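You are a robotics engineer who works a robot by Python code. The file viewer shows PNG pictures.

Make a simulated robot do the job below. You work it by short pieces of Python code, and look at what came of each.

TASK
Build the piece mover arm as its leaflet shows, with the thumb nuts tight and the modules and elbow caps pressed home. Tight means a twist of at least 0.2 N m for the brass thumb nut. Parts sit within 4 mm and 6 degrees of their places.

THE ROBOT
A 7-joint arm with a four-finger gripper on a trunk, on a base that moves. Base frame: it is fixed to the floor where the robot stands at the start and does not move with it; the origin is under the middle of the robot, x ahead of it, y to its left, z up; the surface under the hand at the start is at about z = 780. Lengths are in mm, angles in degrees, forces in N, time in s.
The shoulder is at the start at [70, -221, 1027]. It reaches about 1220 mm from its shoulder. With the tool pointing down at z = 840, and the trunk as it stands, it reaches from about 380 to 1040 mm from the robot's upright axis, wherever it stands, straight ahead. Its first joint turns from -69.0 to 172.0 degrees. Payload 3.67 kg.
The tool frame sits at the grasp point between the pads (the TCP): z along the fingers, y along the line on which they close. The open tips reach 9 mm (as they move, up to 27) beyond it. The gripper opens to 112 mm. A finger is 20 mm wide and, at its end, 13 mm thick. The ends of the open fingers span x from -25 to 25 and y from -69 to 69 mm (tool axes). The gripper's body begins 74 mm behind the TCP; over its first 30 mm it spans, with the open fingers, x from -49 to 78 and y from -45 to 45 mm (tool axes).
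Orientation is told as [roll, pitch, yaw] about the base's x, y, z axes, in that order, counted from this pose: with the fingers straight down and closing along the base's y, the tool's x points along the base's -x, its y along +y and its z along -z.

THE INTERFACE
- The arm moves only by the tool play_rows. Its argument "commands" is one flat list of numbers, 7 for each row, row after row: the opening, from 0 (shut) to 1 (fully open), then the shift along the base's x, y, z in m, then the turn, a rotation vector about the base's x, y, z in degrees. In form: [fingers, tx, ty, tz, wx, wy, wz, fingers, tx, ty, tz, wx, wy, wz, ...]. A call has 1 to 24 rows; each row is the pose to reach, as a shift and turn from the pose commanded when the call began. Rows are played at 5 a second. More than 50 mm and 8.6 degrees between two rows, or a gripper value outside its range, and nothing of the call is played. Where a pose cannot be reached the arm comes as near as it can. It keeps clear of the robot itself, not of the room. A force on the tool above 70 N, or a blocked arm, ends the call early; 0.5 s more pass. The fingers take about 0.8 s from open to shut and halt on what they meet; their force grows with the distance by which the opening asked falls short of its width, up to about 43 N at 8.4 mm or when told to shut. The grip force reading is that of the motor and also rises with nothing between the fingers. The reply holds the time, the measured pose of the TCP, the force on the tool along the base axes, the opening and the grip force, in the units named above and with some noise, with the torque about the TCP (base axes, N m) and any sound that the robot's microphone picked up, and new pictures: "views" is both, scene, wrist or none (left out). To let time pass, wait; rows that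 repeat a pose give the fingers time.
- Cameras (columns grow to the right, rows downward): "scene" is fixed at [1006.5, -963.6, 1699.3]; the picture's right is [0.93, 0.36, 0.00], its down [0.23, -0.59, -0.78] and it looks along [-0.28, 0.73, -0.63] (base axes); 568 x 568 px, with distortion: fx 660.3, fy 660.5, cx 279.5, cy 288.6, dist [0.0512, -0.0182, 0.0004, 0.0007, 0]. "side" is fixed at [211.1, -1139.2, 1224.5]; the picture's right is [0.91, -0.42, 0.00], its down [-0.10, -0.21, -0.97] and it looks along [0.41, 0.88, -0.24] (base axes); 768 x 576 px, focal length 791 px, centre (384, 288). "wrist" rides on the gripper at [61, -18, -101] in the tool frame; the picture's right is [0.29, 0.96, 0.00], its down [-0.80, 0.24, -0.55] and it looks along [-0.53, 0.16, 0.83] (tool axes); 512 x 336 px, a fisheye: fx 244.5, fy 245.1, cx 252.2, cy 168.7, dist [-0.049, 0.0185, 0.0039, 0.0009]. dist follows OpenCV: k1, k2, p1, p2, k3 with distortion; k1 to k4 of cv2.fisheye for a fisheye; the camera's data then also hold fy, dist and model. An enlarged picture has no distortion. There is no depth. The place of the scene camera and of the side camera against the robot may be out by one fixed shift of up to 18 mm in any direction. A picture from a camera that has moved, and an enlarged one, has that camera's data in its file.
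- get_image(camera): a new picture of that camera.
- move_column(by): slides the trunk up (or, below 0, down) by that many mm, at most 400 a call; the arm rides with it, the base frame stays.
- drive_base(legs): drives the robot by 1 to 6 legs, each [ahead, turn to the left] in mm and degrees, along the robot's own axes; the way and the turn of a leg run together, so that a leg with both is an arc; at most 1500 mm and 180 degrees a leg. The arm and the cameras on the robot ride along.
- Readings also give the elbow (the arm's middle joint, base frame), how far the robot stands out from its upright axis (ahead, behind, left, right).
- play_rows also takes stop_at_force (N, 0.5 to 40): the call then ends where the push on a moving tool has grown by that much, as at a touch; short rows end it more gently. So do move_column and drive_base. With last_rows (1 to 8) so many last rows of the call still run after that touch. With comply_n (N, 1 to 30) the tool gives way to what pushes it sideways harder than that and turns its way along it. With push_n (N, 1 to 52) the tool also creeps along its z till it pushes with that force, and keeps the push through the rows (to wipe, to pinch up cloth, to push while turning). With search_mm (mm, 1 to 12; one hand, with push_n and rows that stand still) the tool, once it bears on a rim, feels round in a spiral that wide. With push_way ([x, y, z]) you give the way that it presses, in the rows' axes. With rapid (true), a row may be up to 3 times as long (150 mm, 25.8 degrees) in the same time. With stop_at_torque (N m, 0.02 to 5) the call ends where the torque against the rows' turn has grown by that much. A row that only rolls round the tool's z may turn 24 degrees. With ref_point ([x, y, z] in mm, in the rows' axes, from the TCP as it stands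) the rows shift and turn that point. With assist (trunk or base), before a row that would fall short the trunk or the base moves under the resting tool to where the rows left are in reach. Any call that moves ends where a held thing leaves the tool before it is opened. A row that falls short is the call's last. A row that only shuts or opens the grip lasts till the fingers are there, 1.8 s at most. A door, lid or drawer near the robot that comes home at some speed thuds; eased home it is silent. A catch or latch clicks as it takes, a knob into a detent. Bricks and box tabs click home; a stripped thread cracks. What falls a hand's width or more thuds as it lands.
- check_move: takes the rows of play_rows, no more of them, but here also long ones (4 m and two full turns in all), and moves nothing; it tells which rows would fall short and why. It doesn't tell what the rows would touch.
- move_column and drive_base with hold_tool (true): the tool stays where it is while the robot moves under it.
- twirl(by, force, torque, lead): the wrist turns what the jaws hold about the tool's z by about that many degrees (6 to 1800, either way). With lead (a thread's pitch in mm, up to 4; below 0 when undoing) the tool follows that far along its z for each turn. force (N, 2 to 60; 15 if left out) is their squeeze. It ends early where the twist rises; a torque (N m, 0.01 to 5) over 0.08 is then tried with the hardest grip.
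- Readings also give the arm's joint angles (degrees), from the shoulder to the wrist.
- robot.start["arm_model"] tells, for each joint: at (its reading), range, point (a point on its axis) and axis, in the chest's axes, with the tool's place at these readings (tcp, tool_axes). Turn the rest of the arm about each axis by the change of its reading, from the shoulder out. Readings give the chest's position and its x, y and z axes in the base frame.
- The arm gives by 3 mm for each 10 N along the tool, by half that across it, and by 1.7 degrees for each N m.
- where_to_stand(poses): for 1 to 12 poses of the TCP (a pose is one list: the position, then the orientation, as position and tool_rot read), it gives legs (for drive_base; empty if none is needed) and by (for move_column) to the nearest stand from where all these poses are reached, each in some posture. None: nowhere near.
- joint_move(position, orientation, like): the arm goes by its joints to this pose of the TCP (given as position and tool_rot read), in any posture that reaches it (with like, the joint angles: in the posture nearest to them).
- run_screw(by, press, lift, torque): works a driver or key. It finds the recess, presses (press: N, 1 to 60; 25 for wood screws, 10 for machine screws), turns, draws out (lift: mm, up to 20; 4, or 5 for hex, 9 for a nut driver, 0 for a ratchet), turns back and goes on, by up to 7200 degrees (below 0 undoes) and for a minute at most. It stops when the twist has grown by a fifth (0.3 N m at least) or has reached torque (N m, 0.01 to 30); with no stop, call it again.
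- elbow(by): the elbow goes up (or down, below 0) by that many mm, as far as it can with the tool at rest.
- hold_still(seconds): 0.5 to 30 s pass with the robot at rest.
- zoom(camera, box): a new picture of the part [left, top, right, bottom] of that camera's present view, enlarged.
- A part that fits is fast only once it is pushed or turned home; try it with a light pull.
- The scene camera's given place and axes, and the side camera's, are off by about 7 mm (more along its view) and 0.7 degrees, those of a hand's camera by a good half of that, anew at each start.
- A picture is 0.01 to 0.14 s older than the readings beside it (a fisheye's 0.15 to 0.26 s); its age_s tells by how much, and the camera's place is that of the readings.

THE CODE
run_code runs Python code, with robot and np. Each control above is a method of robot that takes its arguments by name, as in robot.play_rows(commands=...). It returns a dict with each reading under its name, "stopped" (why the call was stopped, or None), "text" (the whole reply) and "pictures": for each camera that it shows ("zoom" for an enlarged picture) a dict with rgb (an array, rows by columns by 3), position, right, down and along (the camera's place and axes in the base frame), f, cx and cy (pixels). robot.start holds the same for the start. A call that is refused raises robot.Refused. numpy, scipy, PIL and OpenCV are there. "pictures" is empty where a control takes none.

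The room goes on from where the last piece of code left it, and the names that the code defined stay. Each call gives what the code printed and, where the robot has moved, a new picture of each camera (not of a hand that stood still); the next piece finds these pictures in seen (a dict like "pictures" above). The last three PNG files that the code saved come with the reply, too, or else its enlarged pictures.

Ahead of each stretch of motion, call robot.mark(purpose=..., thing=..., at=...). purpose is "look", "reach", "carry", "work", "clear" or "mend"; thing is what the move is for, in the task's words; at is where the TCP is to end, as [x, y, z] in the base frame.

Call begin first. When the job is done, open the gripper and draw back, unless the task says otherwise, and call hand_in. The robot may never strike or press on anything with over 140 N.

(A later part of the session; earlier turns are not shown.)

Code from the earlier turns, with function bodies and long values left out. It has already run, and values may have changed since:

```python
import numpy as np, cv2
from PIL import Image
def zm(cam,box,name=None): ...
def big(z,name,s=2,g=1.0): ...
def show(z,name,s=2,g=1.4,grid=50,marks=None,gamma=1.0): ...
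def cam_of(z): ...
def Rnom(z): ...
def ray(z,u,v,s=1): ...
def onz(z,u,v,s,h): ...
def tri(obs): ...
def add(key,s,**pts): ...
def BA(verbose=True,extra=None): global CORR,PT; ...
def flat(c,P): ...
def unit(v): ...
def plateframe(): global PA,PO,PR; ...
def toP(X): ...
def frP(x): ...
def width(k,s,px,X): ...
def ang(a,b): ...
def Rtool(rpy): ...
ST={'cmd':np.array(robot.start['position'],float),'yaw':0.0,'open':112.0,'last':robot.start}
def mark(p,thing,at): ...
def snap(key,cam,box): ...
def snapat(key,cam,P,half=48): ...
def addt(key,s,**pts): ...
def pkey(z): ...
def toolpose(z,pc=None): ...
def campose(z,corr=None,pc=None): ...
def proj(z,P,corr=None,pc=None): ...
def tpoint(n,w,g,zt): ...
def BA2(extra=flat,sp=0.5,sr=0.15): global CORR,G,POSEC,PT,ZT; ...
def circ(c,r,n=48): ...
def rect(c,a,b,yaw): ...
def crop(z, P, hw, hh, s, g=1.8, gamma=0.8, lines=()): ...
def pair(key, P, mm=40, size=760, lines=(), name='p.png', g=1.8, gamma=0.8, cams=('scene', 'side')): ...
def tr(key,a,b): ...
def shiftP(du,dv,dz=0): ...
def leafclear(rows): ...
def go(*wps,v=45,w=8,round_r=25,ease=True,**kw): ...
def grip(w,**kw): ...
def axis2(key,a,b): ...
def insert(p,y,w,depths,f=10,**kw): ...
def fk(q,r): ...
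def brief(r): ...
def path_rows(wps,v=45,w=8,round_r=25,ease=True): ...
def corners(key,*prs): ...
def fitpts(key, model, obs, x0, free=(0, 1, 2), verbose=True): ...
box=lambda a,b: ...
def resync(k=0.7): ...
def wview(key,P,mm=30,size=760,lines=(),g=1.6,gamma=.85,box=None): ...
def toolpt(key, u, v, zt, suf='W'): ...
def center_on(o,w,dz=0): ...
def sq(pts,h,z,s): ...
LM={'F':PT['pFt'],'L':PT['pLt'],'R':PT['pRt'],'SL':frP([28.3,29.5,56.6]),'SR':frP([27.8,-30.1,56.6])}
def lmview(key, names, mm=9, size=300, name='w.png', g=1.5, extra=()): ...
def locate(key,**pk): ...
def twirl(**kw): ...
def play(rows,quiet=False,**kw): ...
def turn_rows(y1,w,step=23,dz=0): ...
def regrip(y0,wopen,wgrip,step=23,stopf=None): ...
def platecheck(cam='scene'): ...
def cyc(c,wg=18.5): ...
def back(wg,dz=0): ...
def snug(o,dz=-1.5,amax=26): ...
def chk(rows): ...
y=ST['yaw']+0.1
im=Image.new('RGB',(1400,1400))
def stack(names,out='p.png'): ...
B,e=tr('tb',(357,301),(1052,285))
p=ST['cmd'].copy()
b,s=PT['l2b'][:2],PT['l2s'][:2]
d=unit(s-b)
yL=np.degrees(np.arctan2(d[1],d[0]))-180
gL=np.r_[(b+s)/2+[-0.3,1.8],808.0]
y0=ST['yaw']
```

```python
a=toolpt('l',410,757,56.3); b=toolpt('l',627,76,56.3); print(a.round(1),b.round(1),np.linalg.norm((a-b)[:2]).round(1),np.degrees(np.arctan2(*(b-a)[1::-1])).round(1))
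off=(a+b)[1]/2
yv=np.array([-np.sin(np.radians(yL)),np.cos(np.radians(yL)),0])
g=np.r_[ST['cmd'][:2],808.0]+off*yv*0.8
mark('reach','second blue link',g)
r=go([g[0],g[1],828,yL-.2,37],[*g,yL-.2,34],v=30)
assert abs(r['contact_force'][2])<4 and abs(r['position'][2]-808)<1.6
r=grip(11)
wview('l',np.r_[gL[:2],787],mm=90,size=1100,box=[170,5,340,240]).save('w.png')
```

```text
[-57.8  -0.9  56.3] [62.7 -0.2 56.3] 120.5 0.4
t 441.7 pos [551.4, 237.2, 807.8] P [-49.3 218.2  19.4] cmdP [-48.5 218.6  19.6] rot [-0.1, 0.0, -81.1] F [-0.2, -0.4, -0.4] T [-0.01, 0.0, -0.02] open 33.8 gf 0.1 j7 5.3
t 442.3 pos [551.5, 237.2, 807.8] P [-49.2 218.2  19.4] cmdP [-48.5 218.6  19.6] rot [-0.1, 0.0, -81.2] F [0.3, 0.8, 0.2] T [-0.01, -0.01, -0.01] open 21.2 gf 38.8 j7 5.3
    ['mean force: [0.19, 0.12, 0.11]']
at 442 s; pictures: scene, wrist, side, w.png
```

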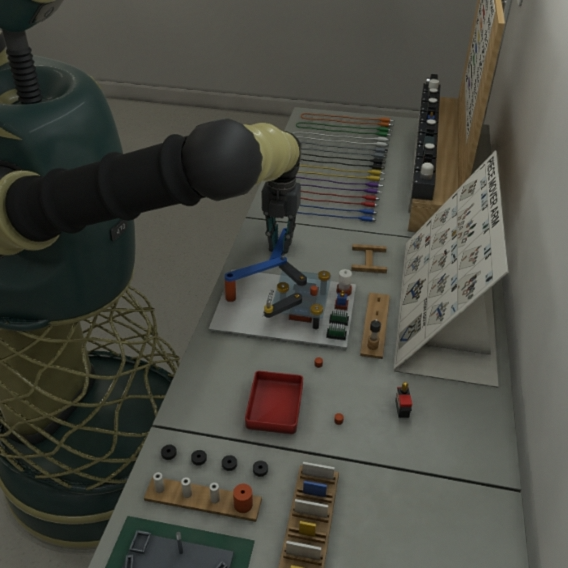

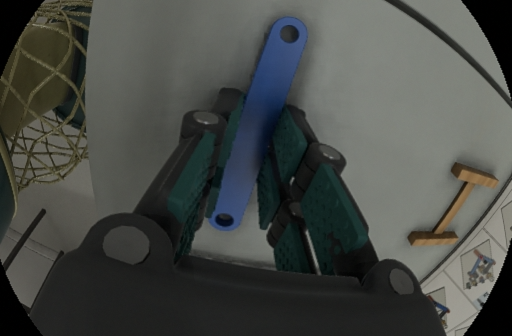

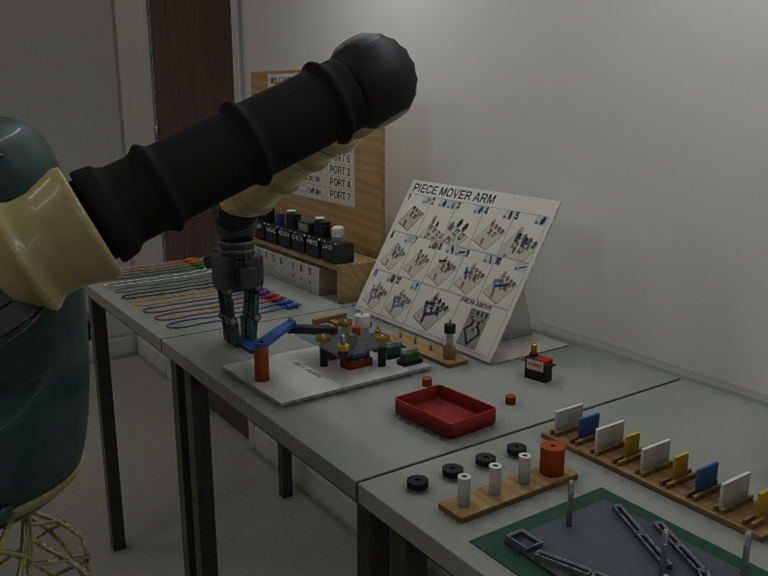

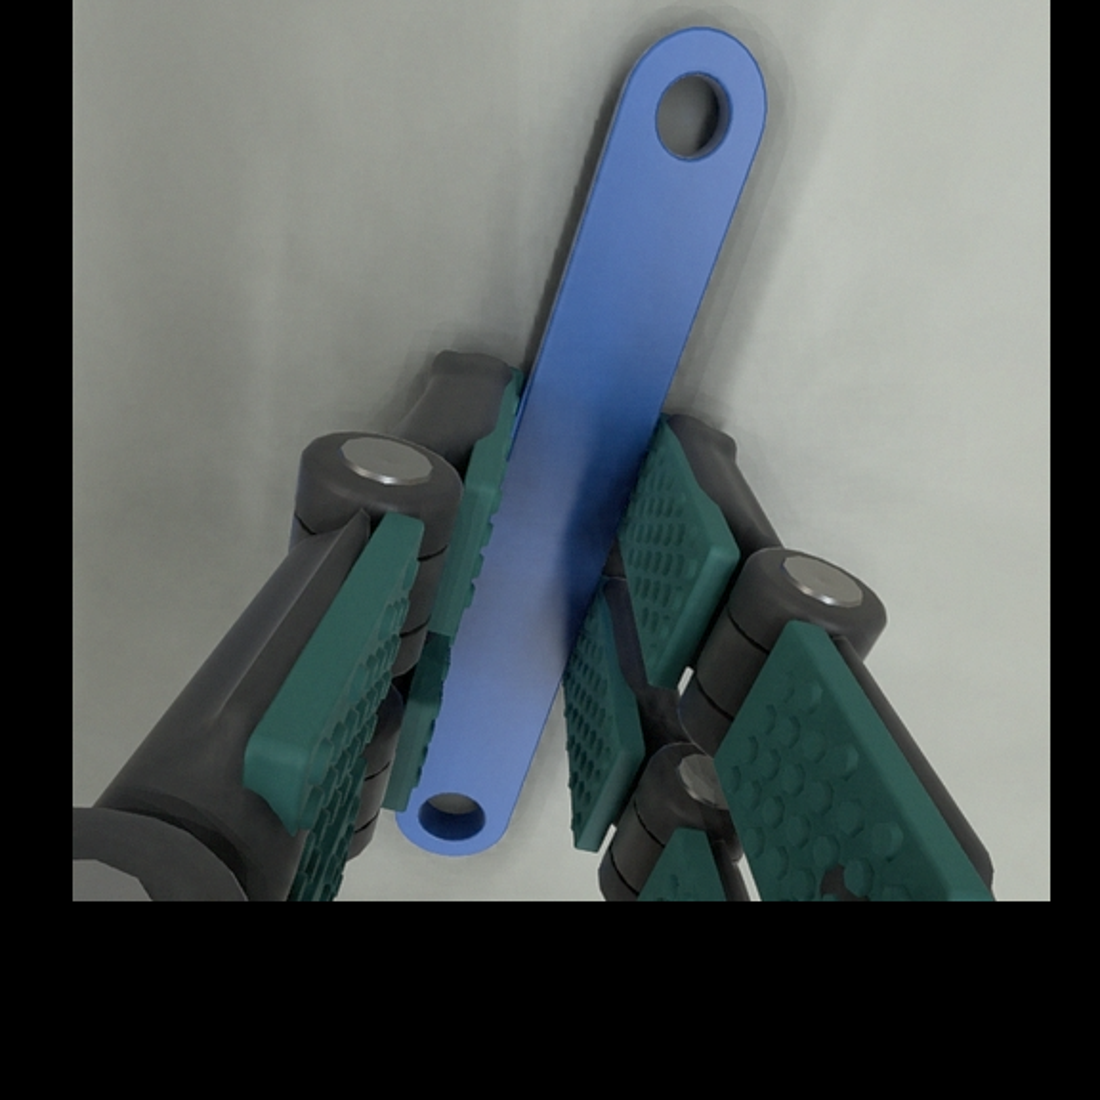

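```python
hb=toolpt('l',452,816,20.0); hs=toolpt('l',693,116,20.0); print(hb.round(1),hs.round(1))
al=np.degrees(np.arctan2(*(hs-hb)[1::-1]))
d=(LM['pr']-LM['tb'])[:2]; yT=np.degrees(np.arctan2(d[1],d[0]))-180+al-0.7
tgt=LM['pr']+PR@np.array([0.6,1.5,0])-Rtool([0,0,yT+0.7])@np.r_[hs[:2],0]; tgt[2]=PO[2]+108
print(yT,toP(tgt))
p=ST['cmd'].copy(); y0=ST['yaw']
wps=[[p[0],p[1],885,y0,11],[p[0]+3,p[1]-20,930,y0-8,11],[tgt[0],tgt[1],932,yT,11],[*tgt,yT,11]]
rows=path_rows(wps,ease=2); print(len(rows)); chk(rows[:24])
mark('carry','second blue link onto the right crank pin and the tube',tgt-[0,0,18])
r=go(*wps)
pair('pr',frP((-20.1,-81.7,80)),mm=20,size=600,name='a.png')
pair('tb',frP((-117.6,0.4,74)),mm=24,size=600,name='c.png')
stack('ac')
wview('l',LM['pr'],mm=16,size=600,box=[255,0,325,70]).save('w.png')
```

```text
[-62.5  -0.8  20. ] [62.9  0.5 20. ]
-208.8792911798504 [-67.64546005 -39.83866925 108.        ]
23
every row is in reach
t 447.1 pos [582.1, -19.8, 895.5] P [-69.9 -39.8 107.1] cmdP [-67.6 -39.8 108. ] rot [0.0, 0.2, 151.6] F [-0.8, 0.7, 0.0] T [-0.01, 0.03, -0.01] open 21.2 gf 38.7 j7 104.6
at 447 s; pictures: scene, wrist, side, p.png, w.png
```

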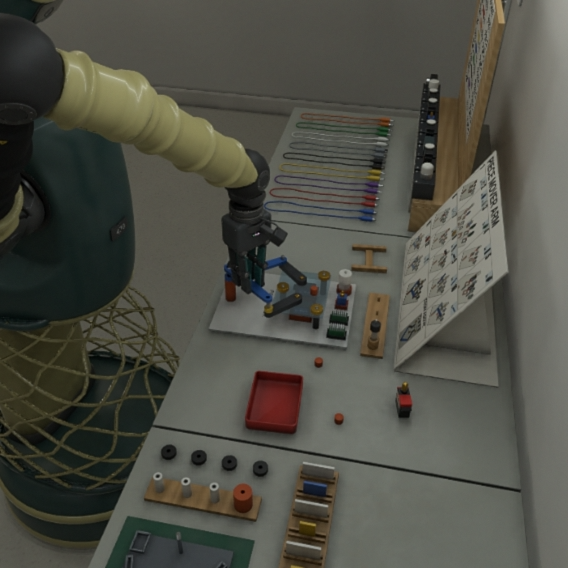

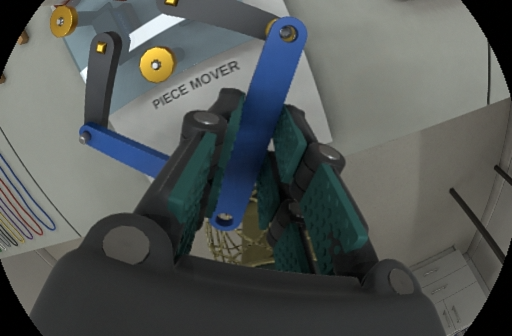

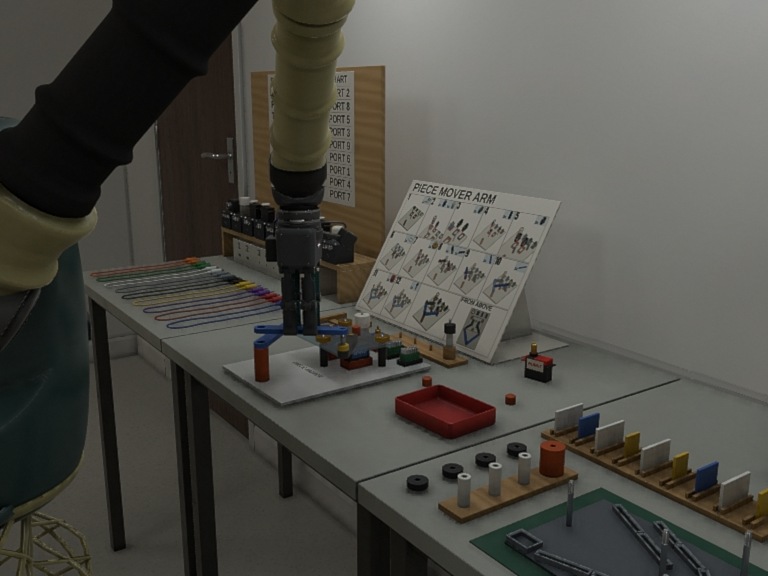

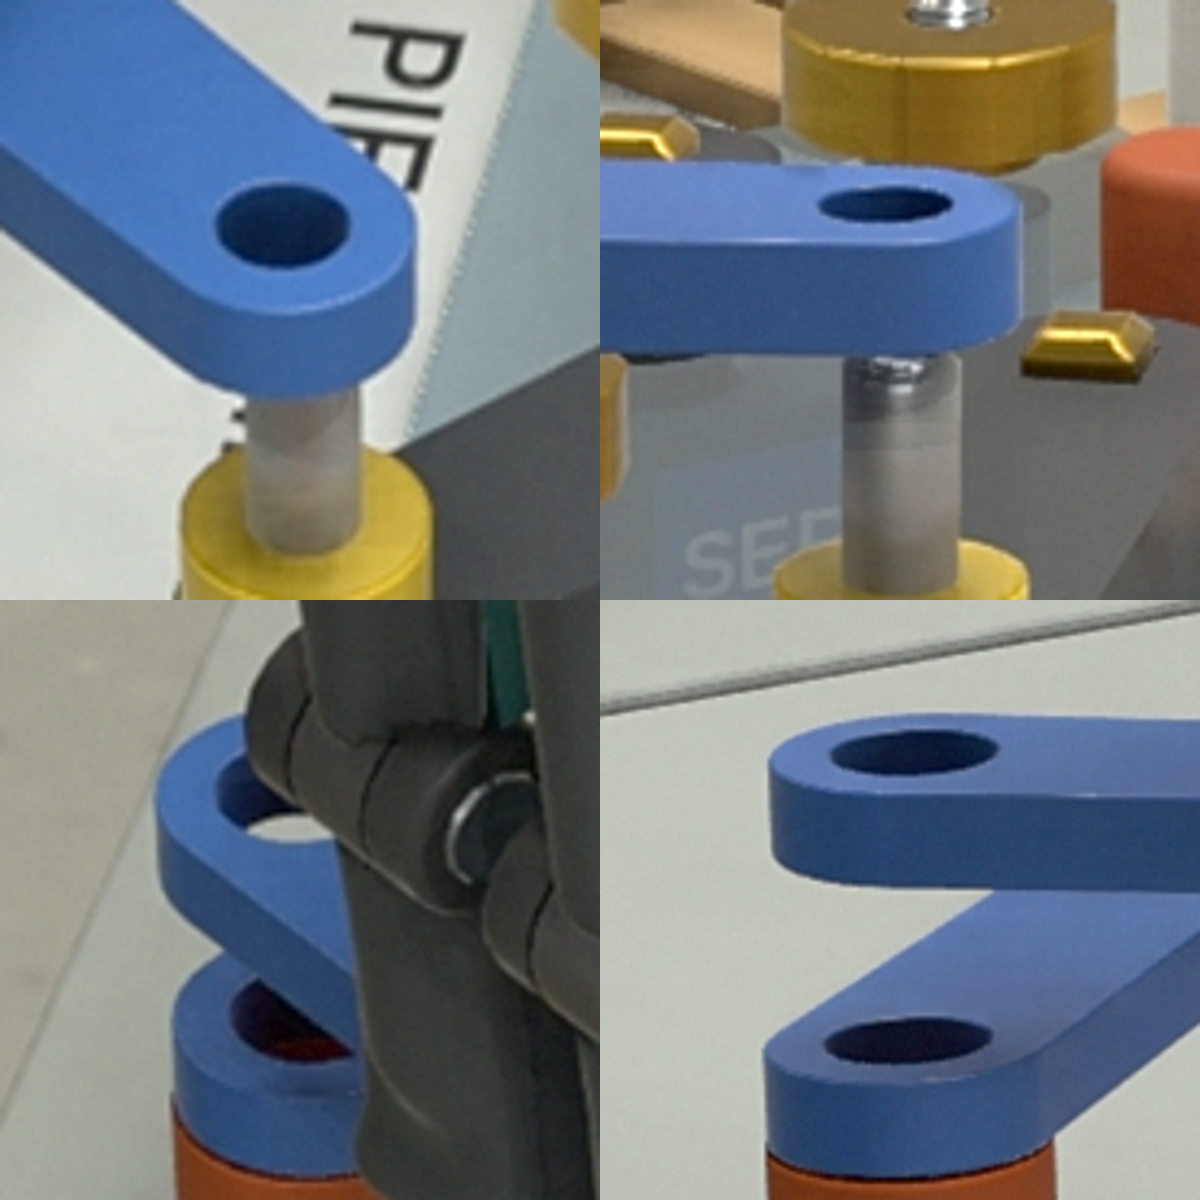

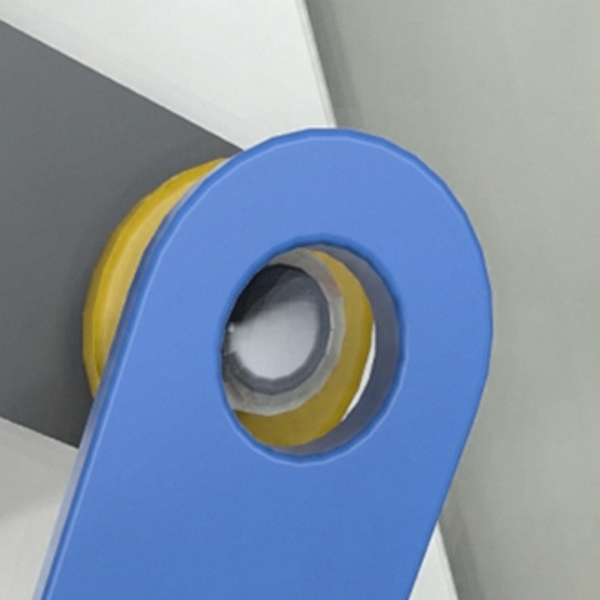

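```python
S,e=tr('pr',(283,226),(885,204)); print('small',toP(S).round(2),e,(toP(S)-toP(LM['pr'])).round(2))
B,e=tr('tb',(302,190),(915,152)); B1,e1=tr('tb',(316,413),(909,440)); print('big',toP(B).round(2),e,toP(B1).round(2),e1)
zt=20.0
a=toolpt('l',312,349,zt); b=toolpt('l',275,329,zt+(toP(S)[2]-76.85)); print(a.round(2),b.round(2))
dd=Rtool(ST['last']['tool_rot'])@(b-a); print('pin-hole',(dd@PR).round(2))
print(np.linalg.norm(B-S))
```

```text
small [-21.29 -82.1   86.77] 0.14 [-1.23 -0.36  9.92]
big [-116.67   -1.44   86.55] 0.2 [-117.05    0.85   62.19] 0.14
[62.91  0.26 20.  ] [63.39 -0.51 29.92]
pin-hole [ 0.89  0.26 -9.92]
124.90679486571334
at 447 s; pictures: none, as the robot has not moved
```

```python
p=shiftP(1.1,0.4,0); y=ST['yaw']-0.15
r=insert(p,y,11,[0.5,2,4.5,7,10],f=4)
wview('l',LM['pr'],mm=16,size=600,box=[255,0,325,70]).save('w.png')
pair('pr',frP((-20.1,-81.7,72)),mm=20,size=600,name='a.png')
pair('tb',frP((-117.6,0.4,68)),mm=20,size=600,name='c.png')
stack('ac')
```

```text
t 448.5 pos [585.1, -18.6, 885.7] P [-66.7 -39.2  97.3] cmdP [-66.5 -39.4  98. ] rot [0.0, 0.2, 151.6] F [-0.7, -0.1, -0.6] T [-0.01, 0.0, -0.01] open 21.2 gf 38.8 j7 105.1
at 449 s; pictures: scene, wrist, side, w.png, p.png
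```

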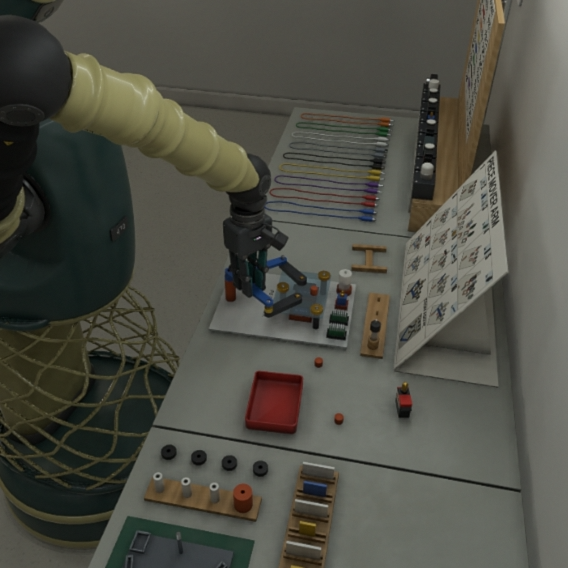

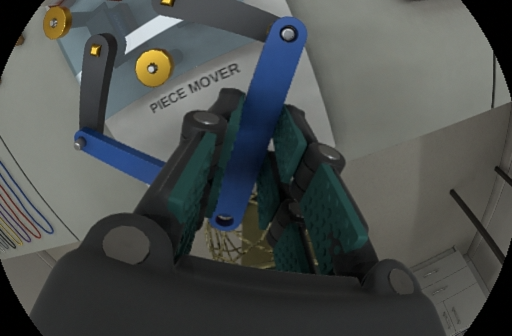

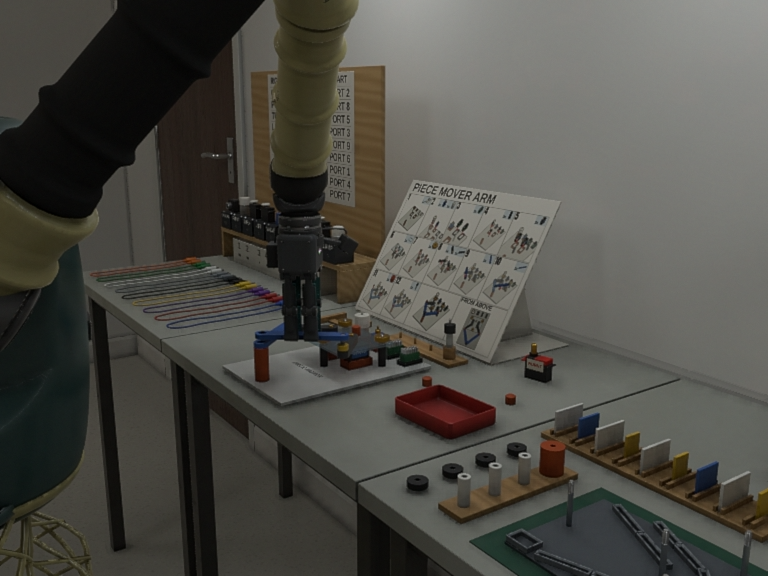

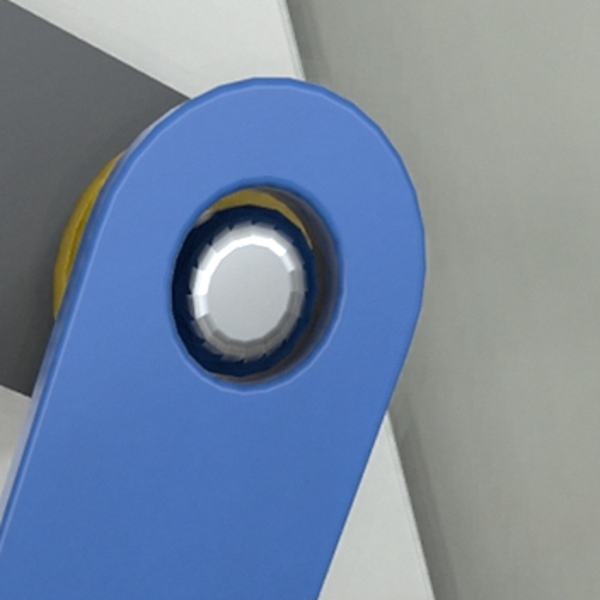

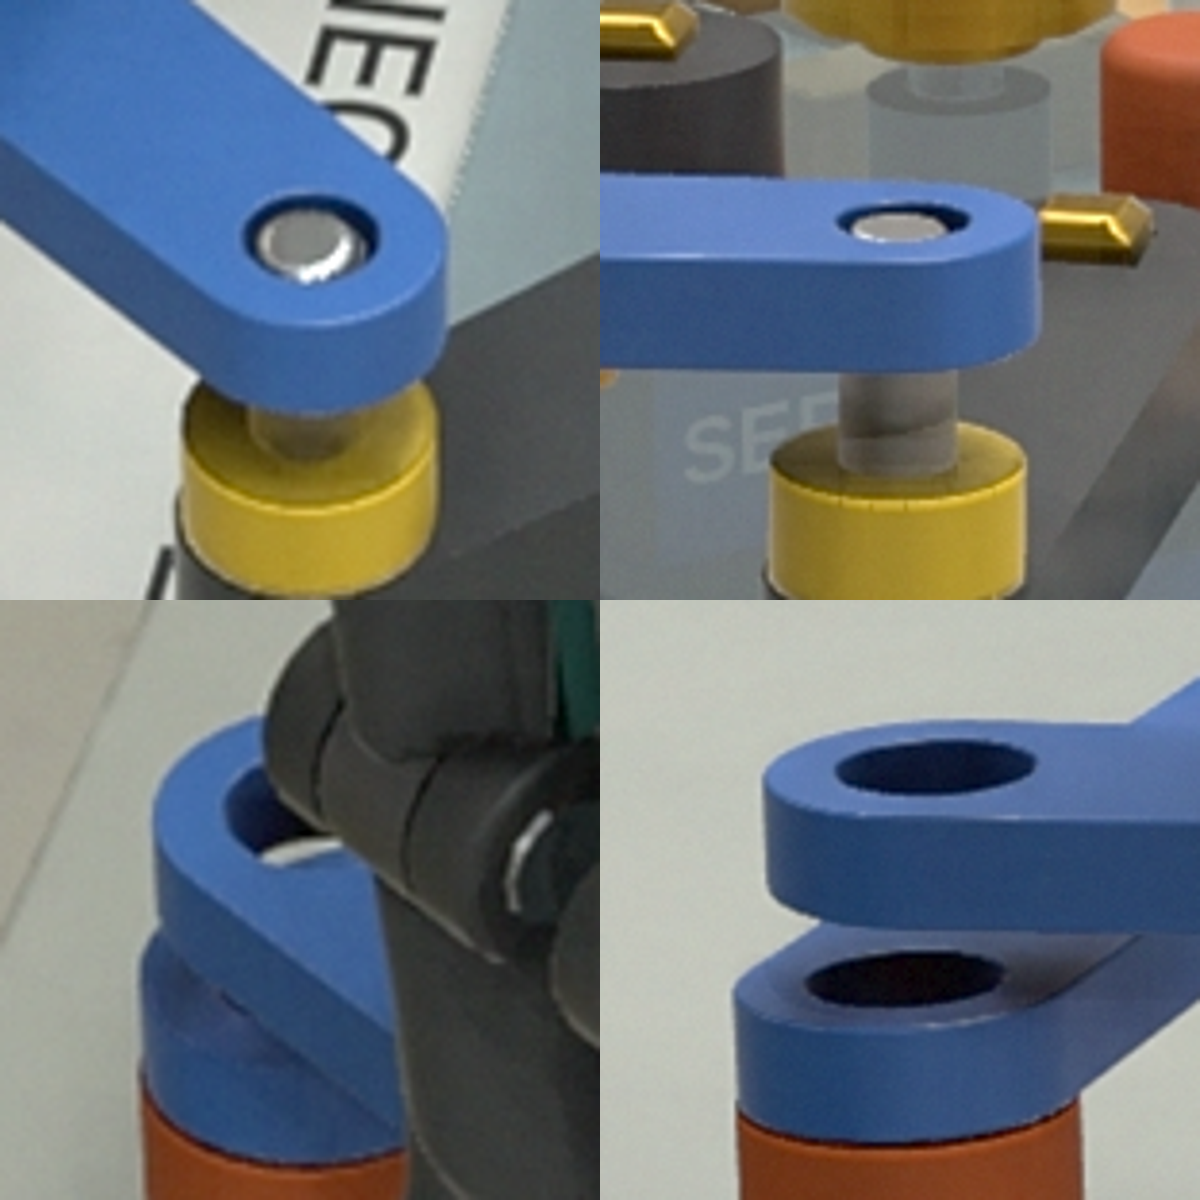

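```python
p0=ST['cmd'].copy(); p=shiftP(-1.7,1.7,-4.5); y=ST['yaw']-0.15
r=play([[*(p0+(p-p0)*t),y,11] for t in (.35,.7,1,1)],stop_at_force=6)
pair('pr',frP((-20.1,-81.7,70)),mm=20,size=600,name='a.png')
pair('tb',frP((-117.6,0.4,66)),mm=20,size=600,name='c.png')
stack('ac')
```

```text
t 449.6 pos [582.6, -17.9, 882.8] P [-69.  -38.1  94.4] cmdP [-68.2 -37.7  93.5] rot [0.1, 0.2, 151.1] F [0.6, 0.0, -0.3] T [-0.01, 0.0, -0.01] open 21.2 gf 38.5 j7 106.1
at 450 s; pictures: scene, wrist, side, p.png
```

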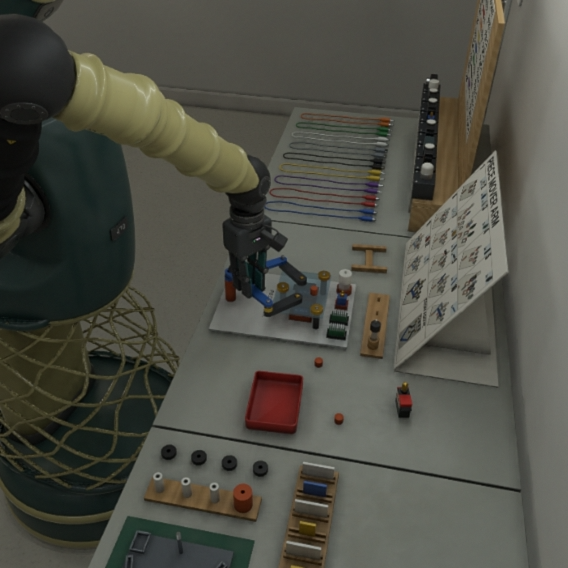

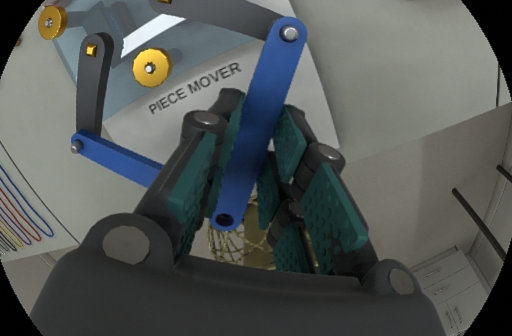

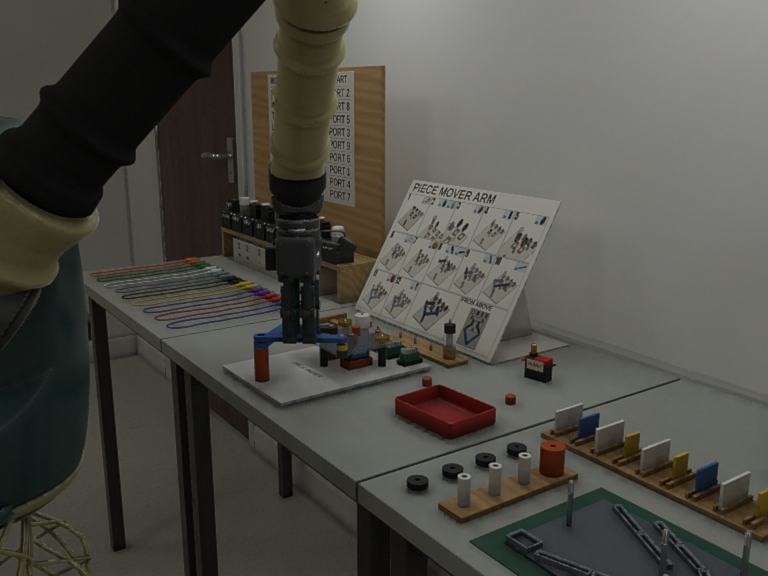

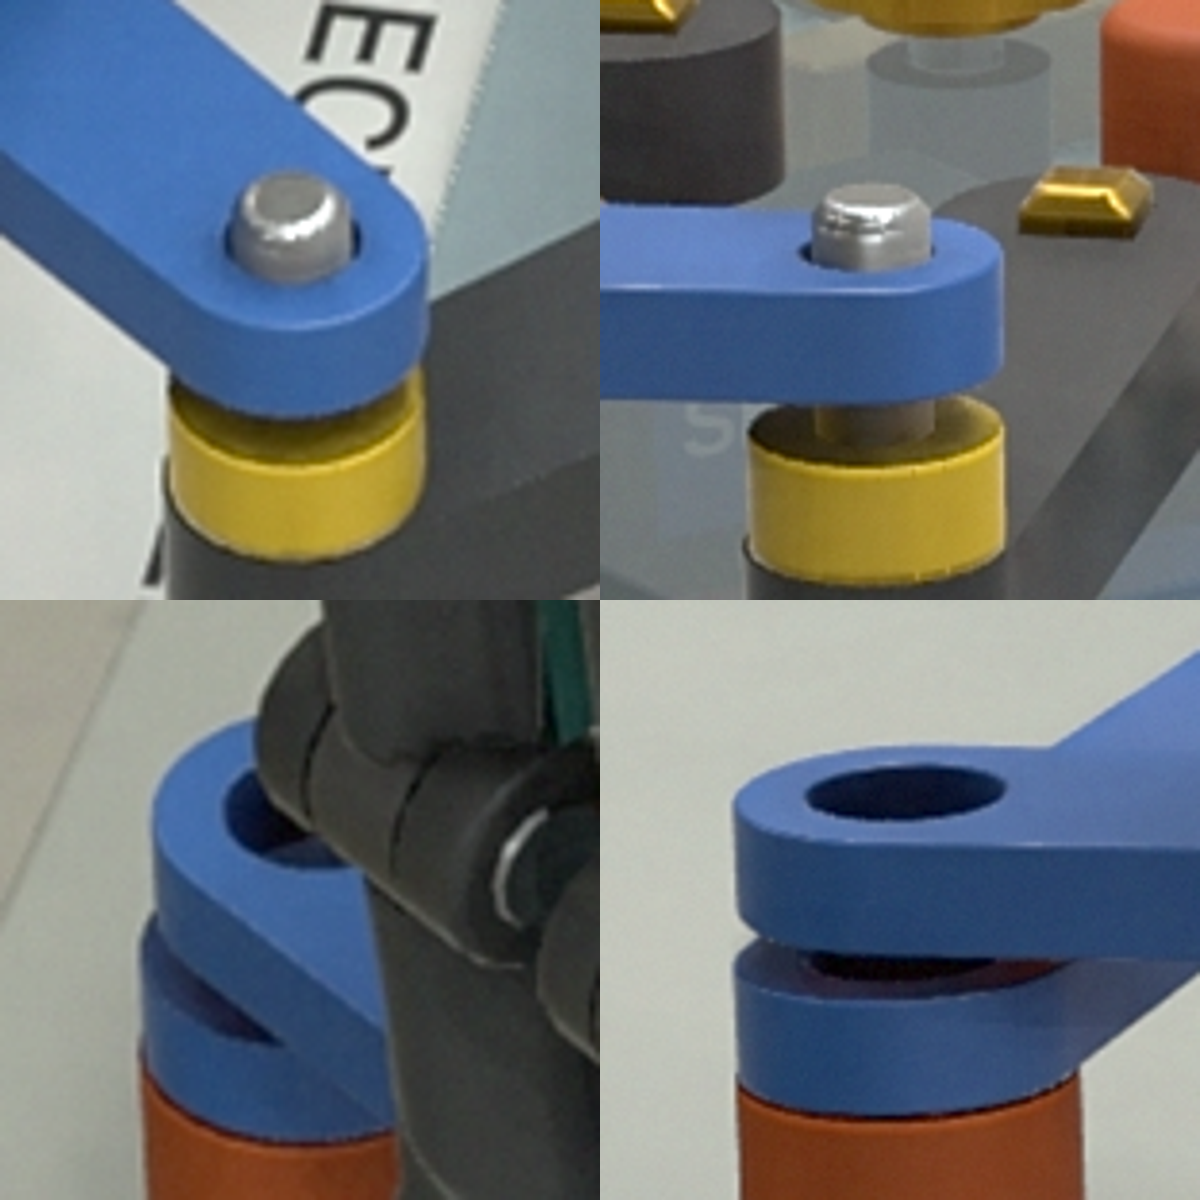

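```python
p=shiftP(-0.4,-0.45,-2.0); y=ST['yaw']+0.55
r=play([[*p,y,11],[*p,y,11]])
pair('pr',frP((-20.1,-81.7,70)),mm=20,size=600,name='a.png')
pair('tb',frP((-117.6,0.4,64)),mm=20,size=600,name='c.png')
stack('ac')
```

```text
t 450.3 pos [583.8, -17.8, 878.2] P [-67.8 -38.2  89.8] cmdP [-68.6 -38.2  91.5] rot [0.1, 0.2, 151.8] F [0.8, -0.4, -1.3] T [-0.01, -0.04, 0.01] open 21.2 gf 38.7 j7 105.8
at 450 s; pictures: scene, wrist, side, p.png
```

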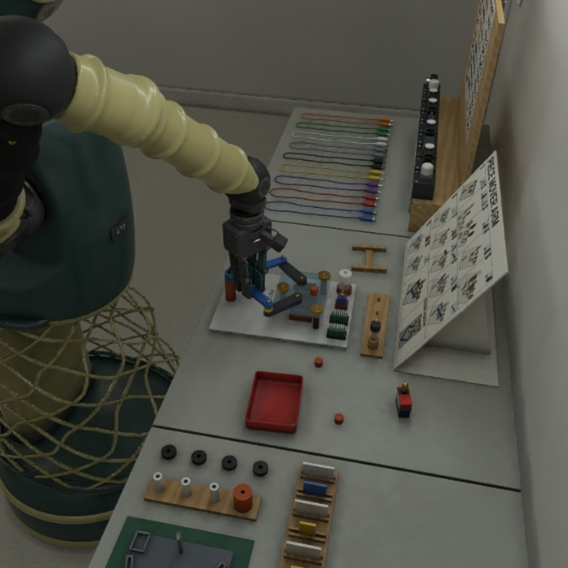

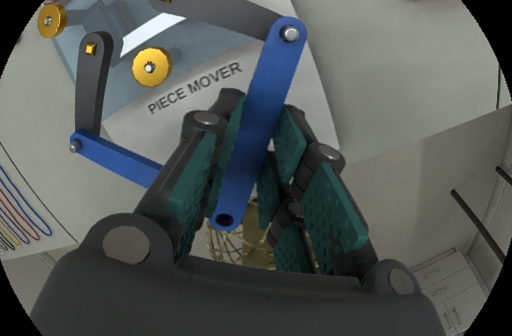

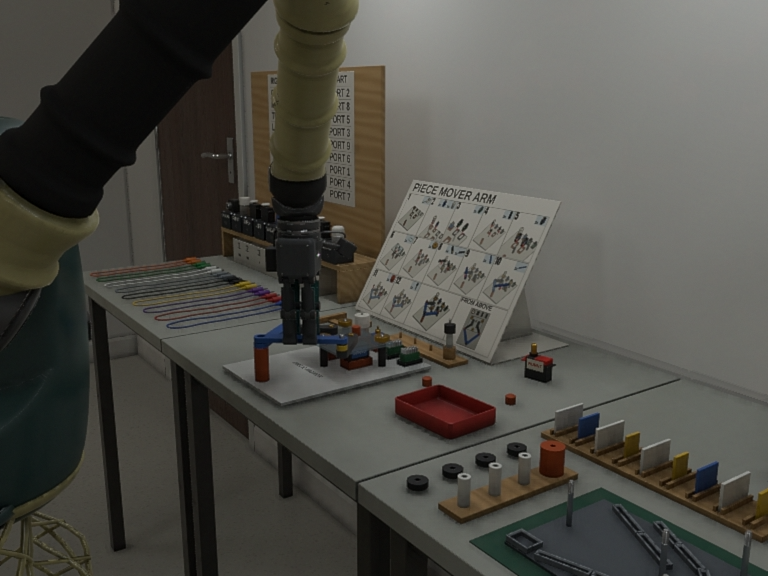

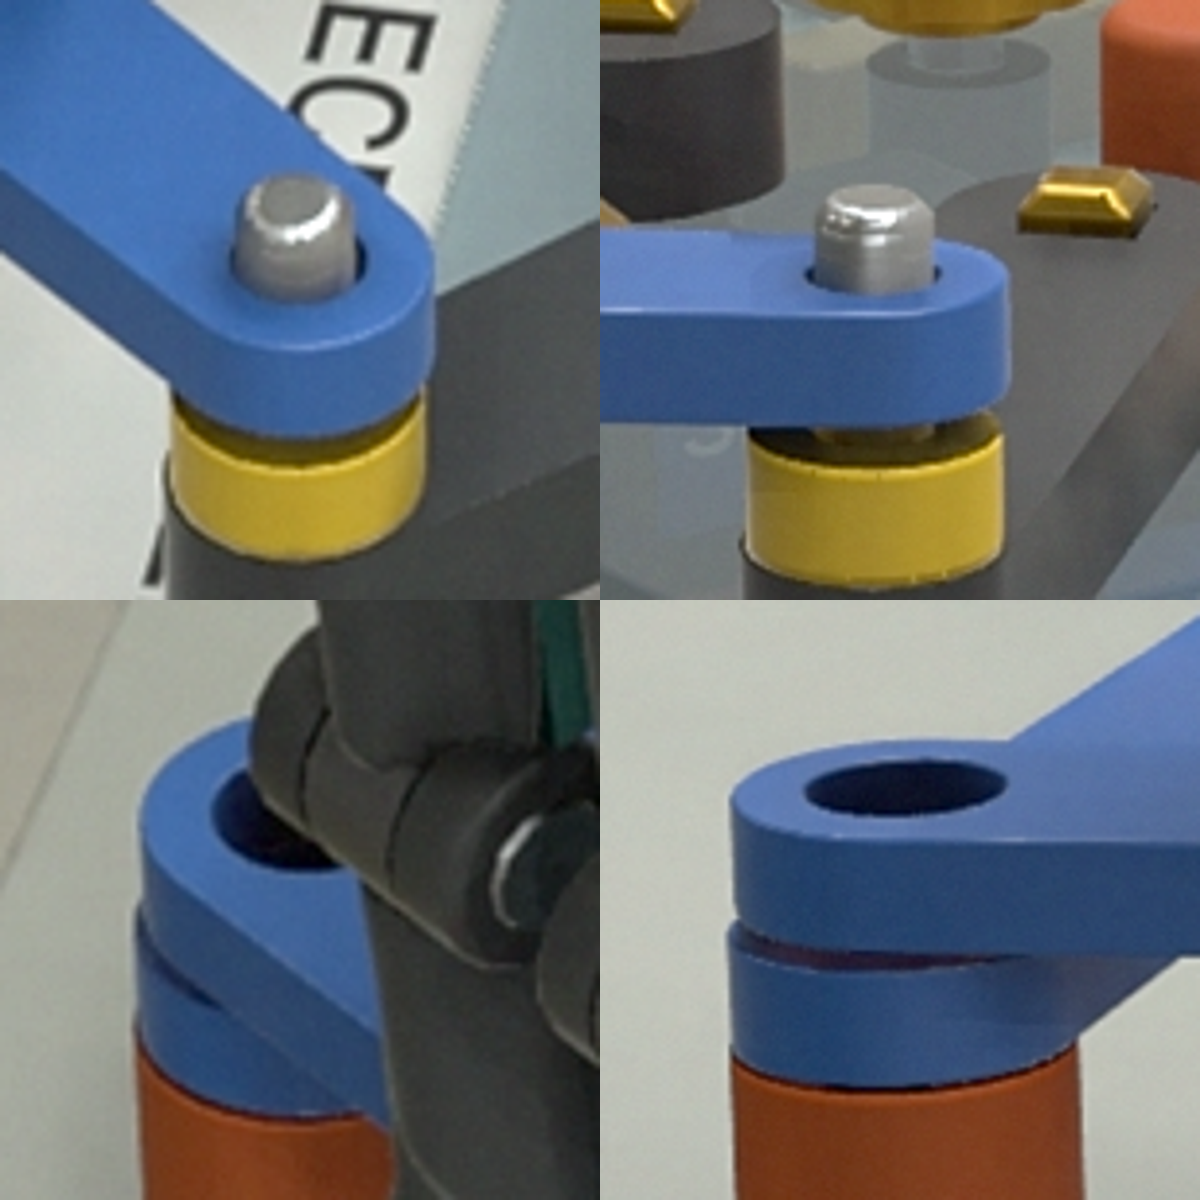

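```python
p=shiftP(-0.4,0,0); y=ST['yaw']
r=insert(p,y,11,[0.8,1.6,2.2,2.2],f=3)
pair('pr',frP((-20.1,-81.7,70)),mm=20,size=600,name='a.png')
pair('tb',frP((-117.6,0.4,64)),mm=20,size=600,name='c.png')
stack('ac')
```

```text
t 451.6 pos [582.1, -18.6, 878.7] P [-69.6 -38.6  90.3] cmdP [-69.  -38.2  90.3] rot [0.2, 0.1, 151.8] F [0.2, 0.2, 1.6] T [0.04, 0.08, -0.04] open 21.2 gf 38.4 j7 105.8
    ["stopped in row 4: the force on the tool changed by as much as was asked; the commanded pose now lies on the row's line, as far along as the tool got"]
at 452 s; pictures: scene, wrist, side, p.png
```

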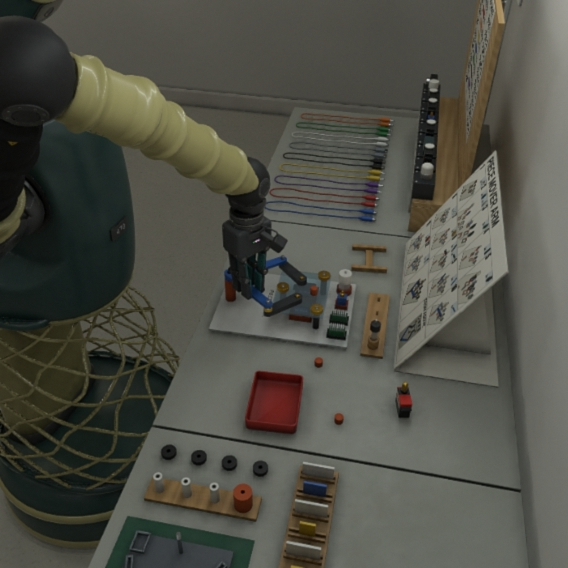

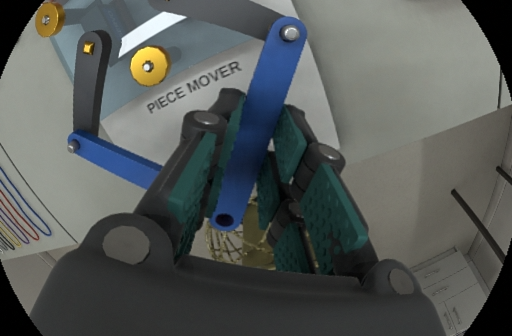

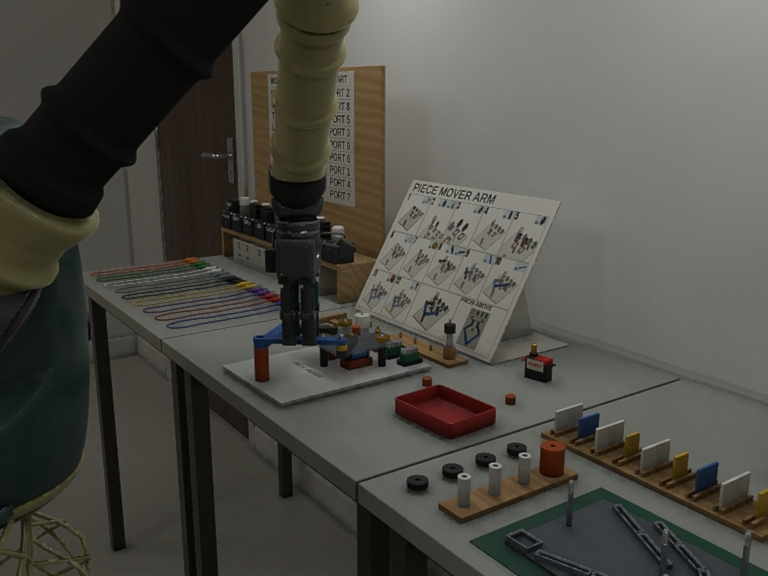

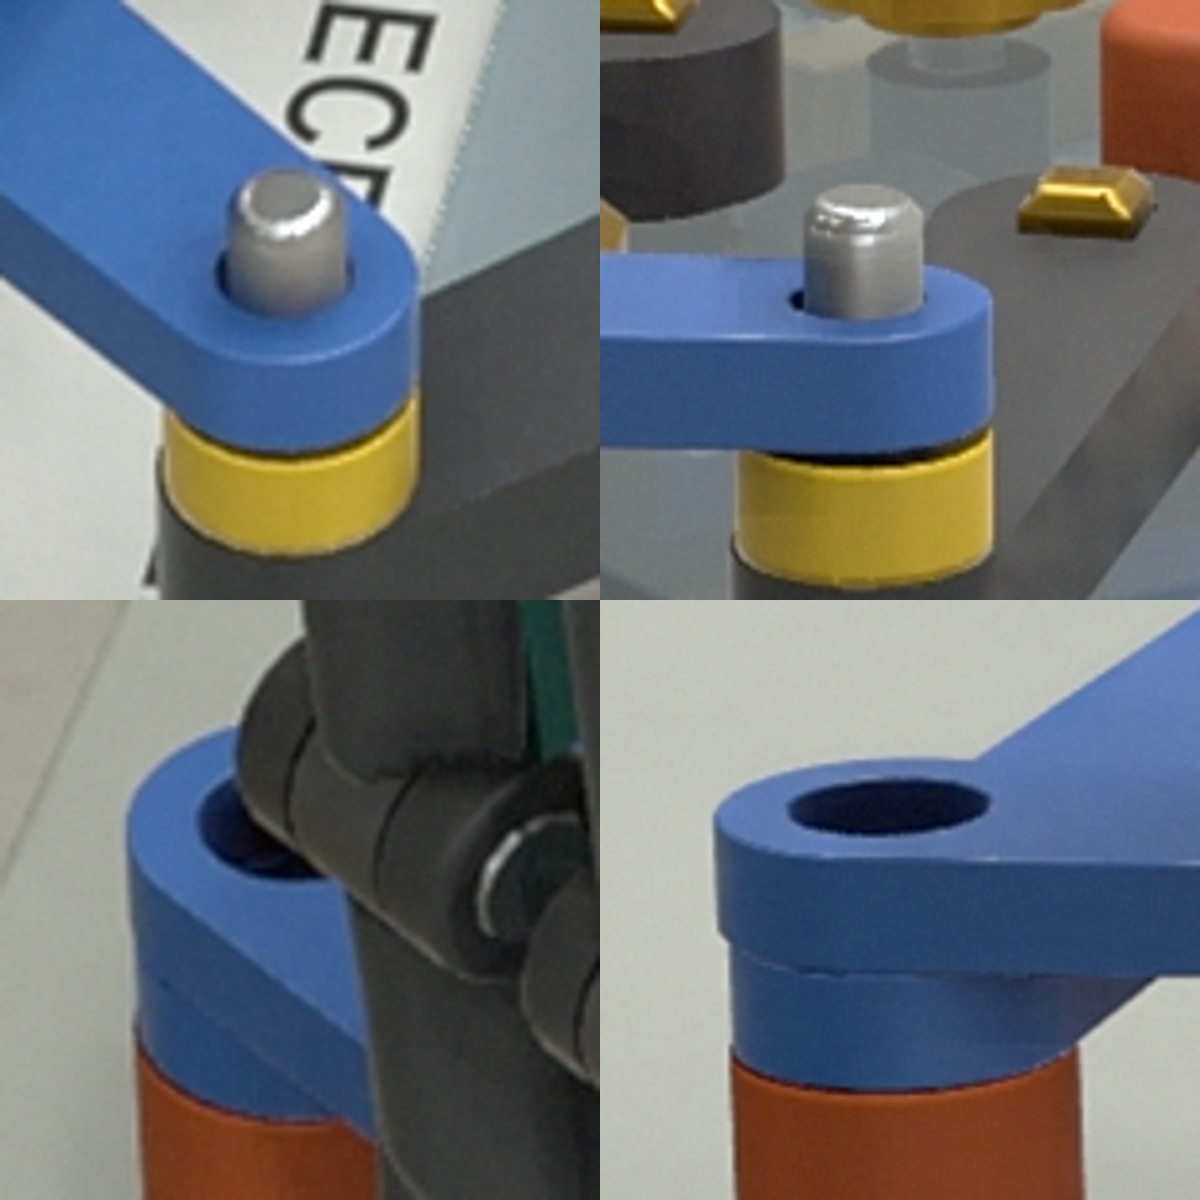

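```python
pair('k1',np.array([761,-96,788.]),mm=20,size=600,name='a.png')
pair('k2',np.array([838,-213,788.]),mm=20,size=600,name='b.png')
pair('pn',np.array([845.3,-13.6,825.]),mm=45,size=600,name='c.png')
stack('abc')
```

```text
at 452 s; pictures: p.png
```

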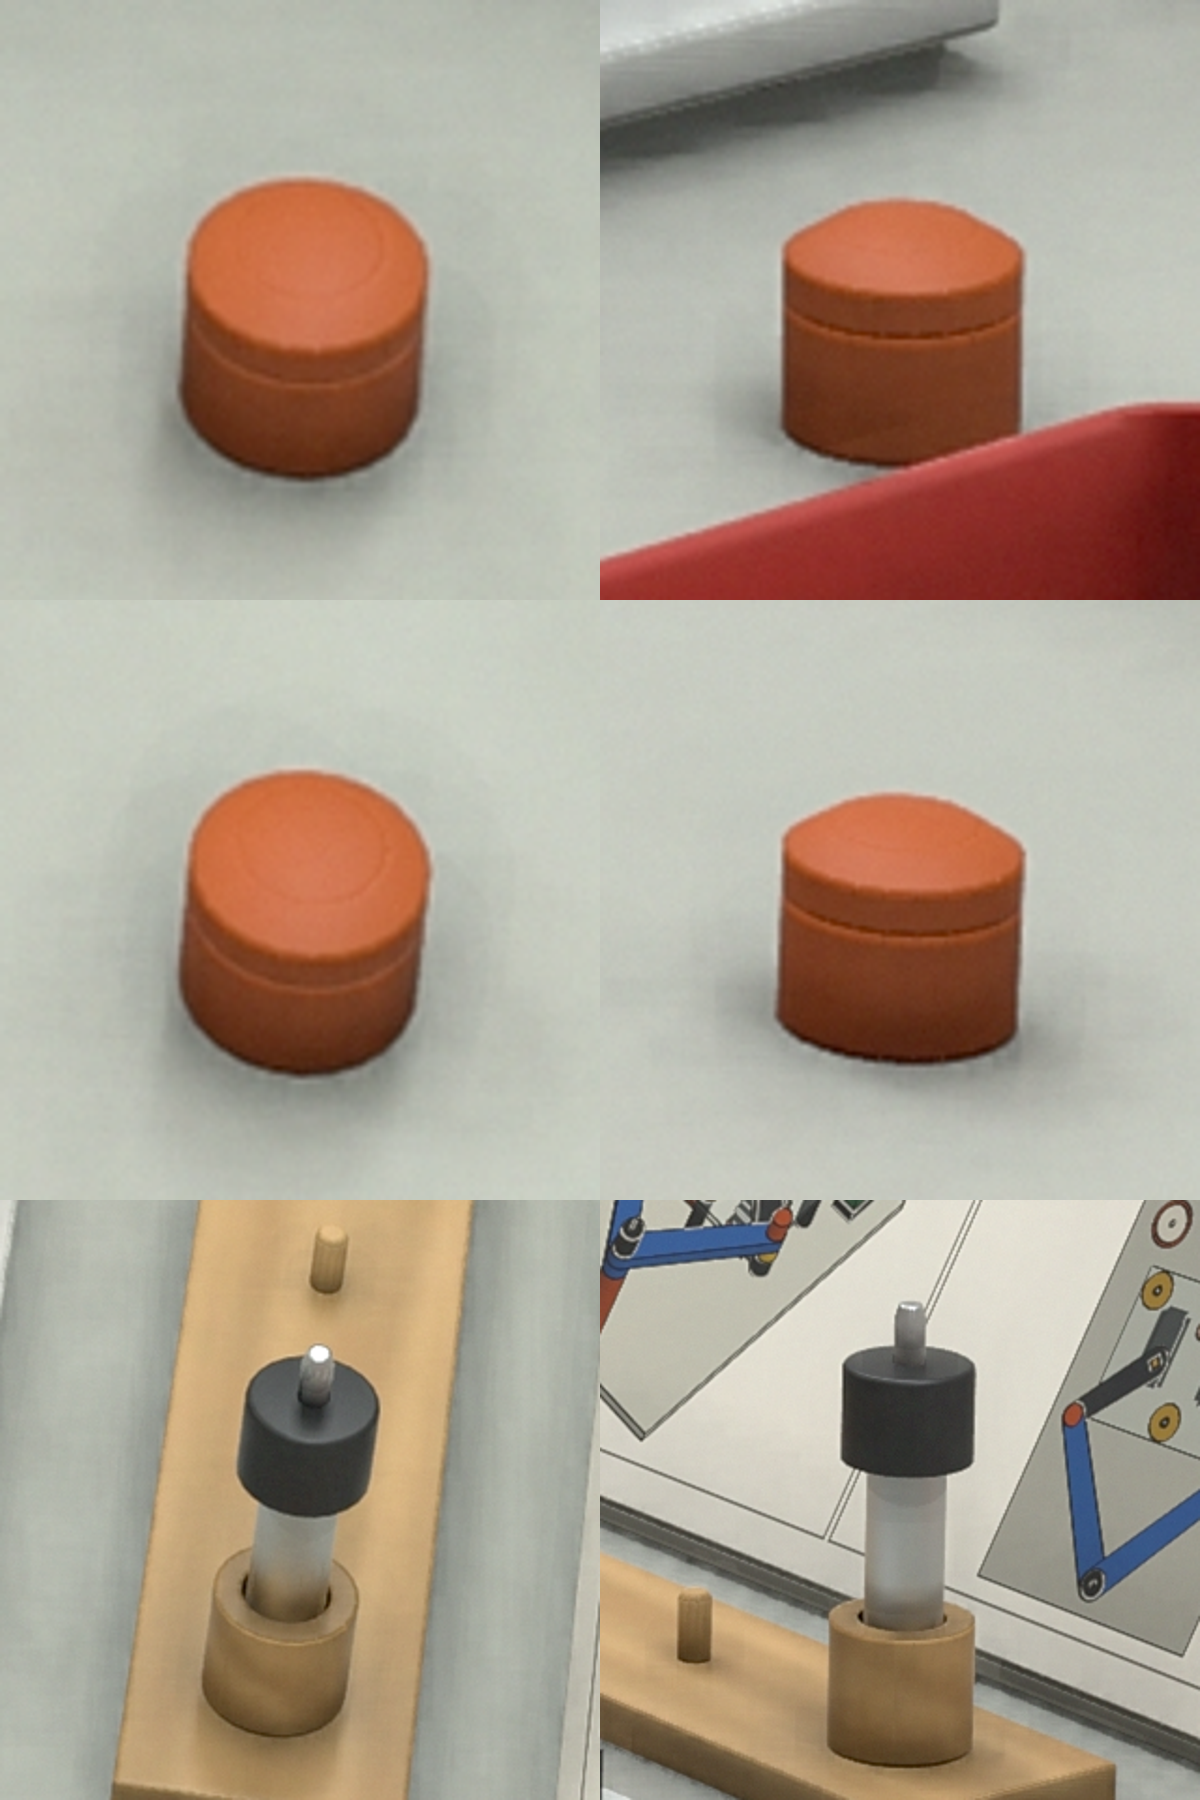

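```python
for k,a,b in [('k1',(309,267),(904,259)),('k2',(310,268),(904,254))]:
    X,e=tr(k,a,b); PT[k]=X; print(k,X.round(1),round(e,2))
for nm,a,b in [('nip',(319,153),(911,105)),('headtop',(313,201),(909,166)),('cuptop',(287,393),(902,419))]:
    X,e=tr('pn',a,b); PT[nm]=X; print(nm,X.round(1),round(e,2))
pair('tr',np.array([745,-140,792.]),mm=70,size=700)
```

```text
k1 [761.3 -95.8 790.8] 0.14
k2 [ 838.4 -212.5  790.9] 0.0
nip [845.6 -15.3 855.9] 0.2
headtop [845.6 -15.2 846.3] 0.02
cuptop [845.5 -14.8 806.7] 0.06
at 452 s; pictures: p.png
```

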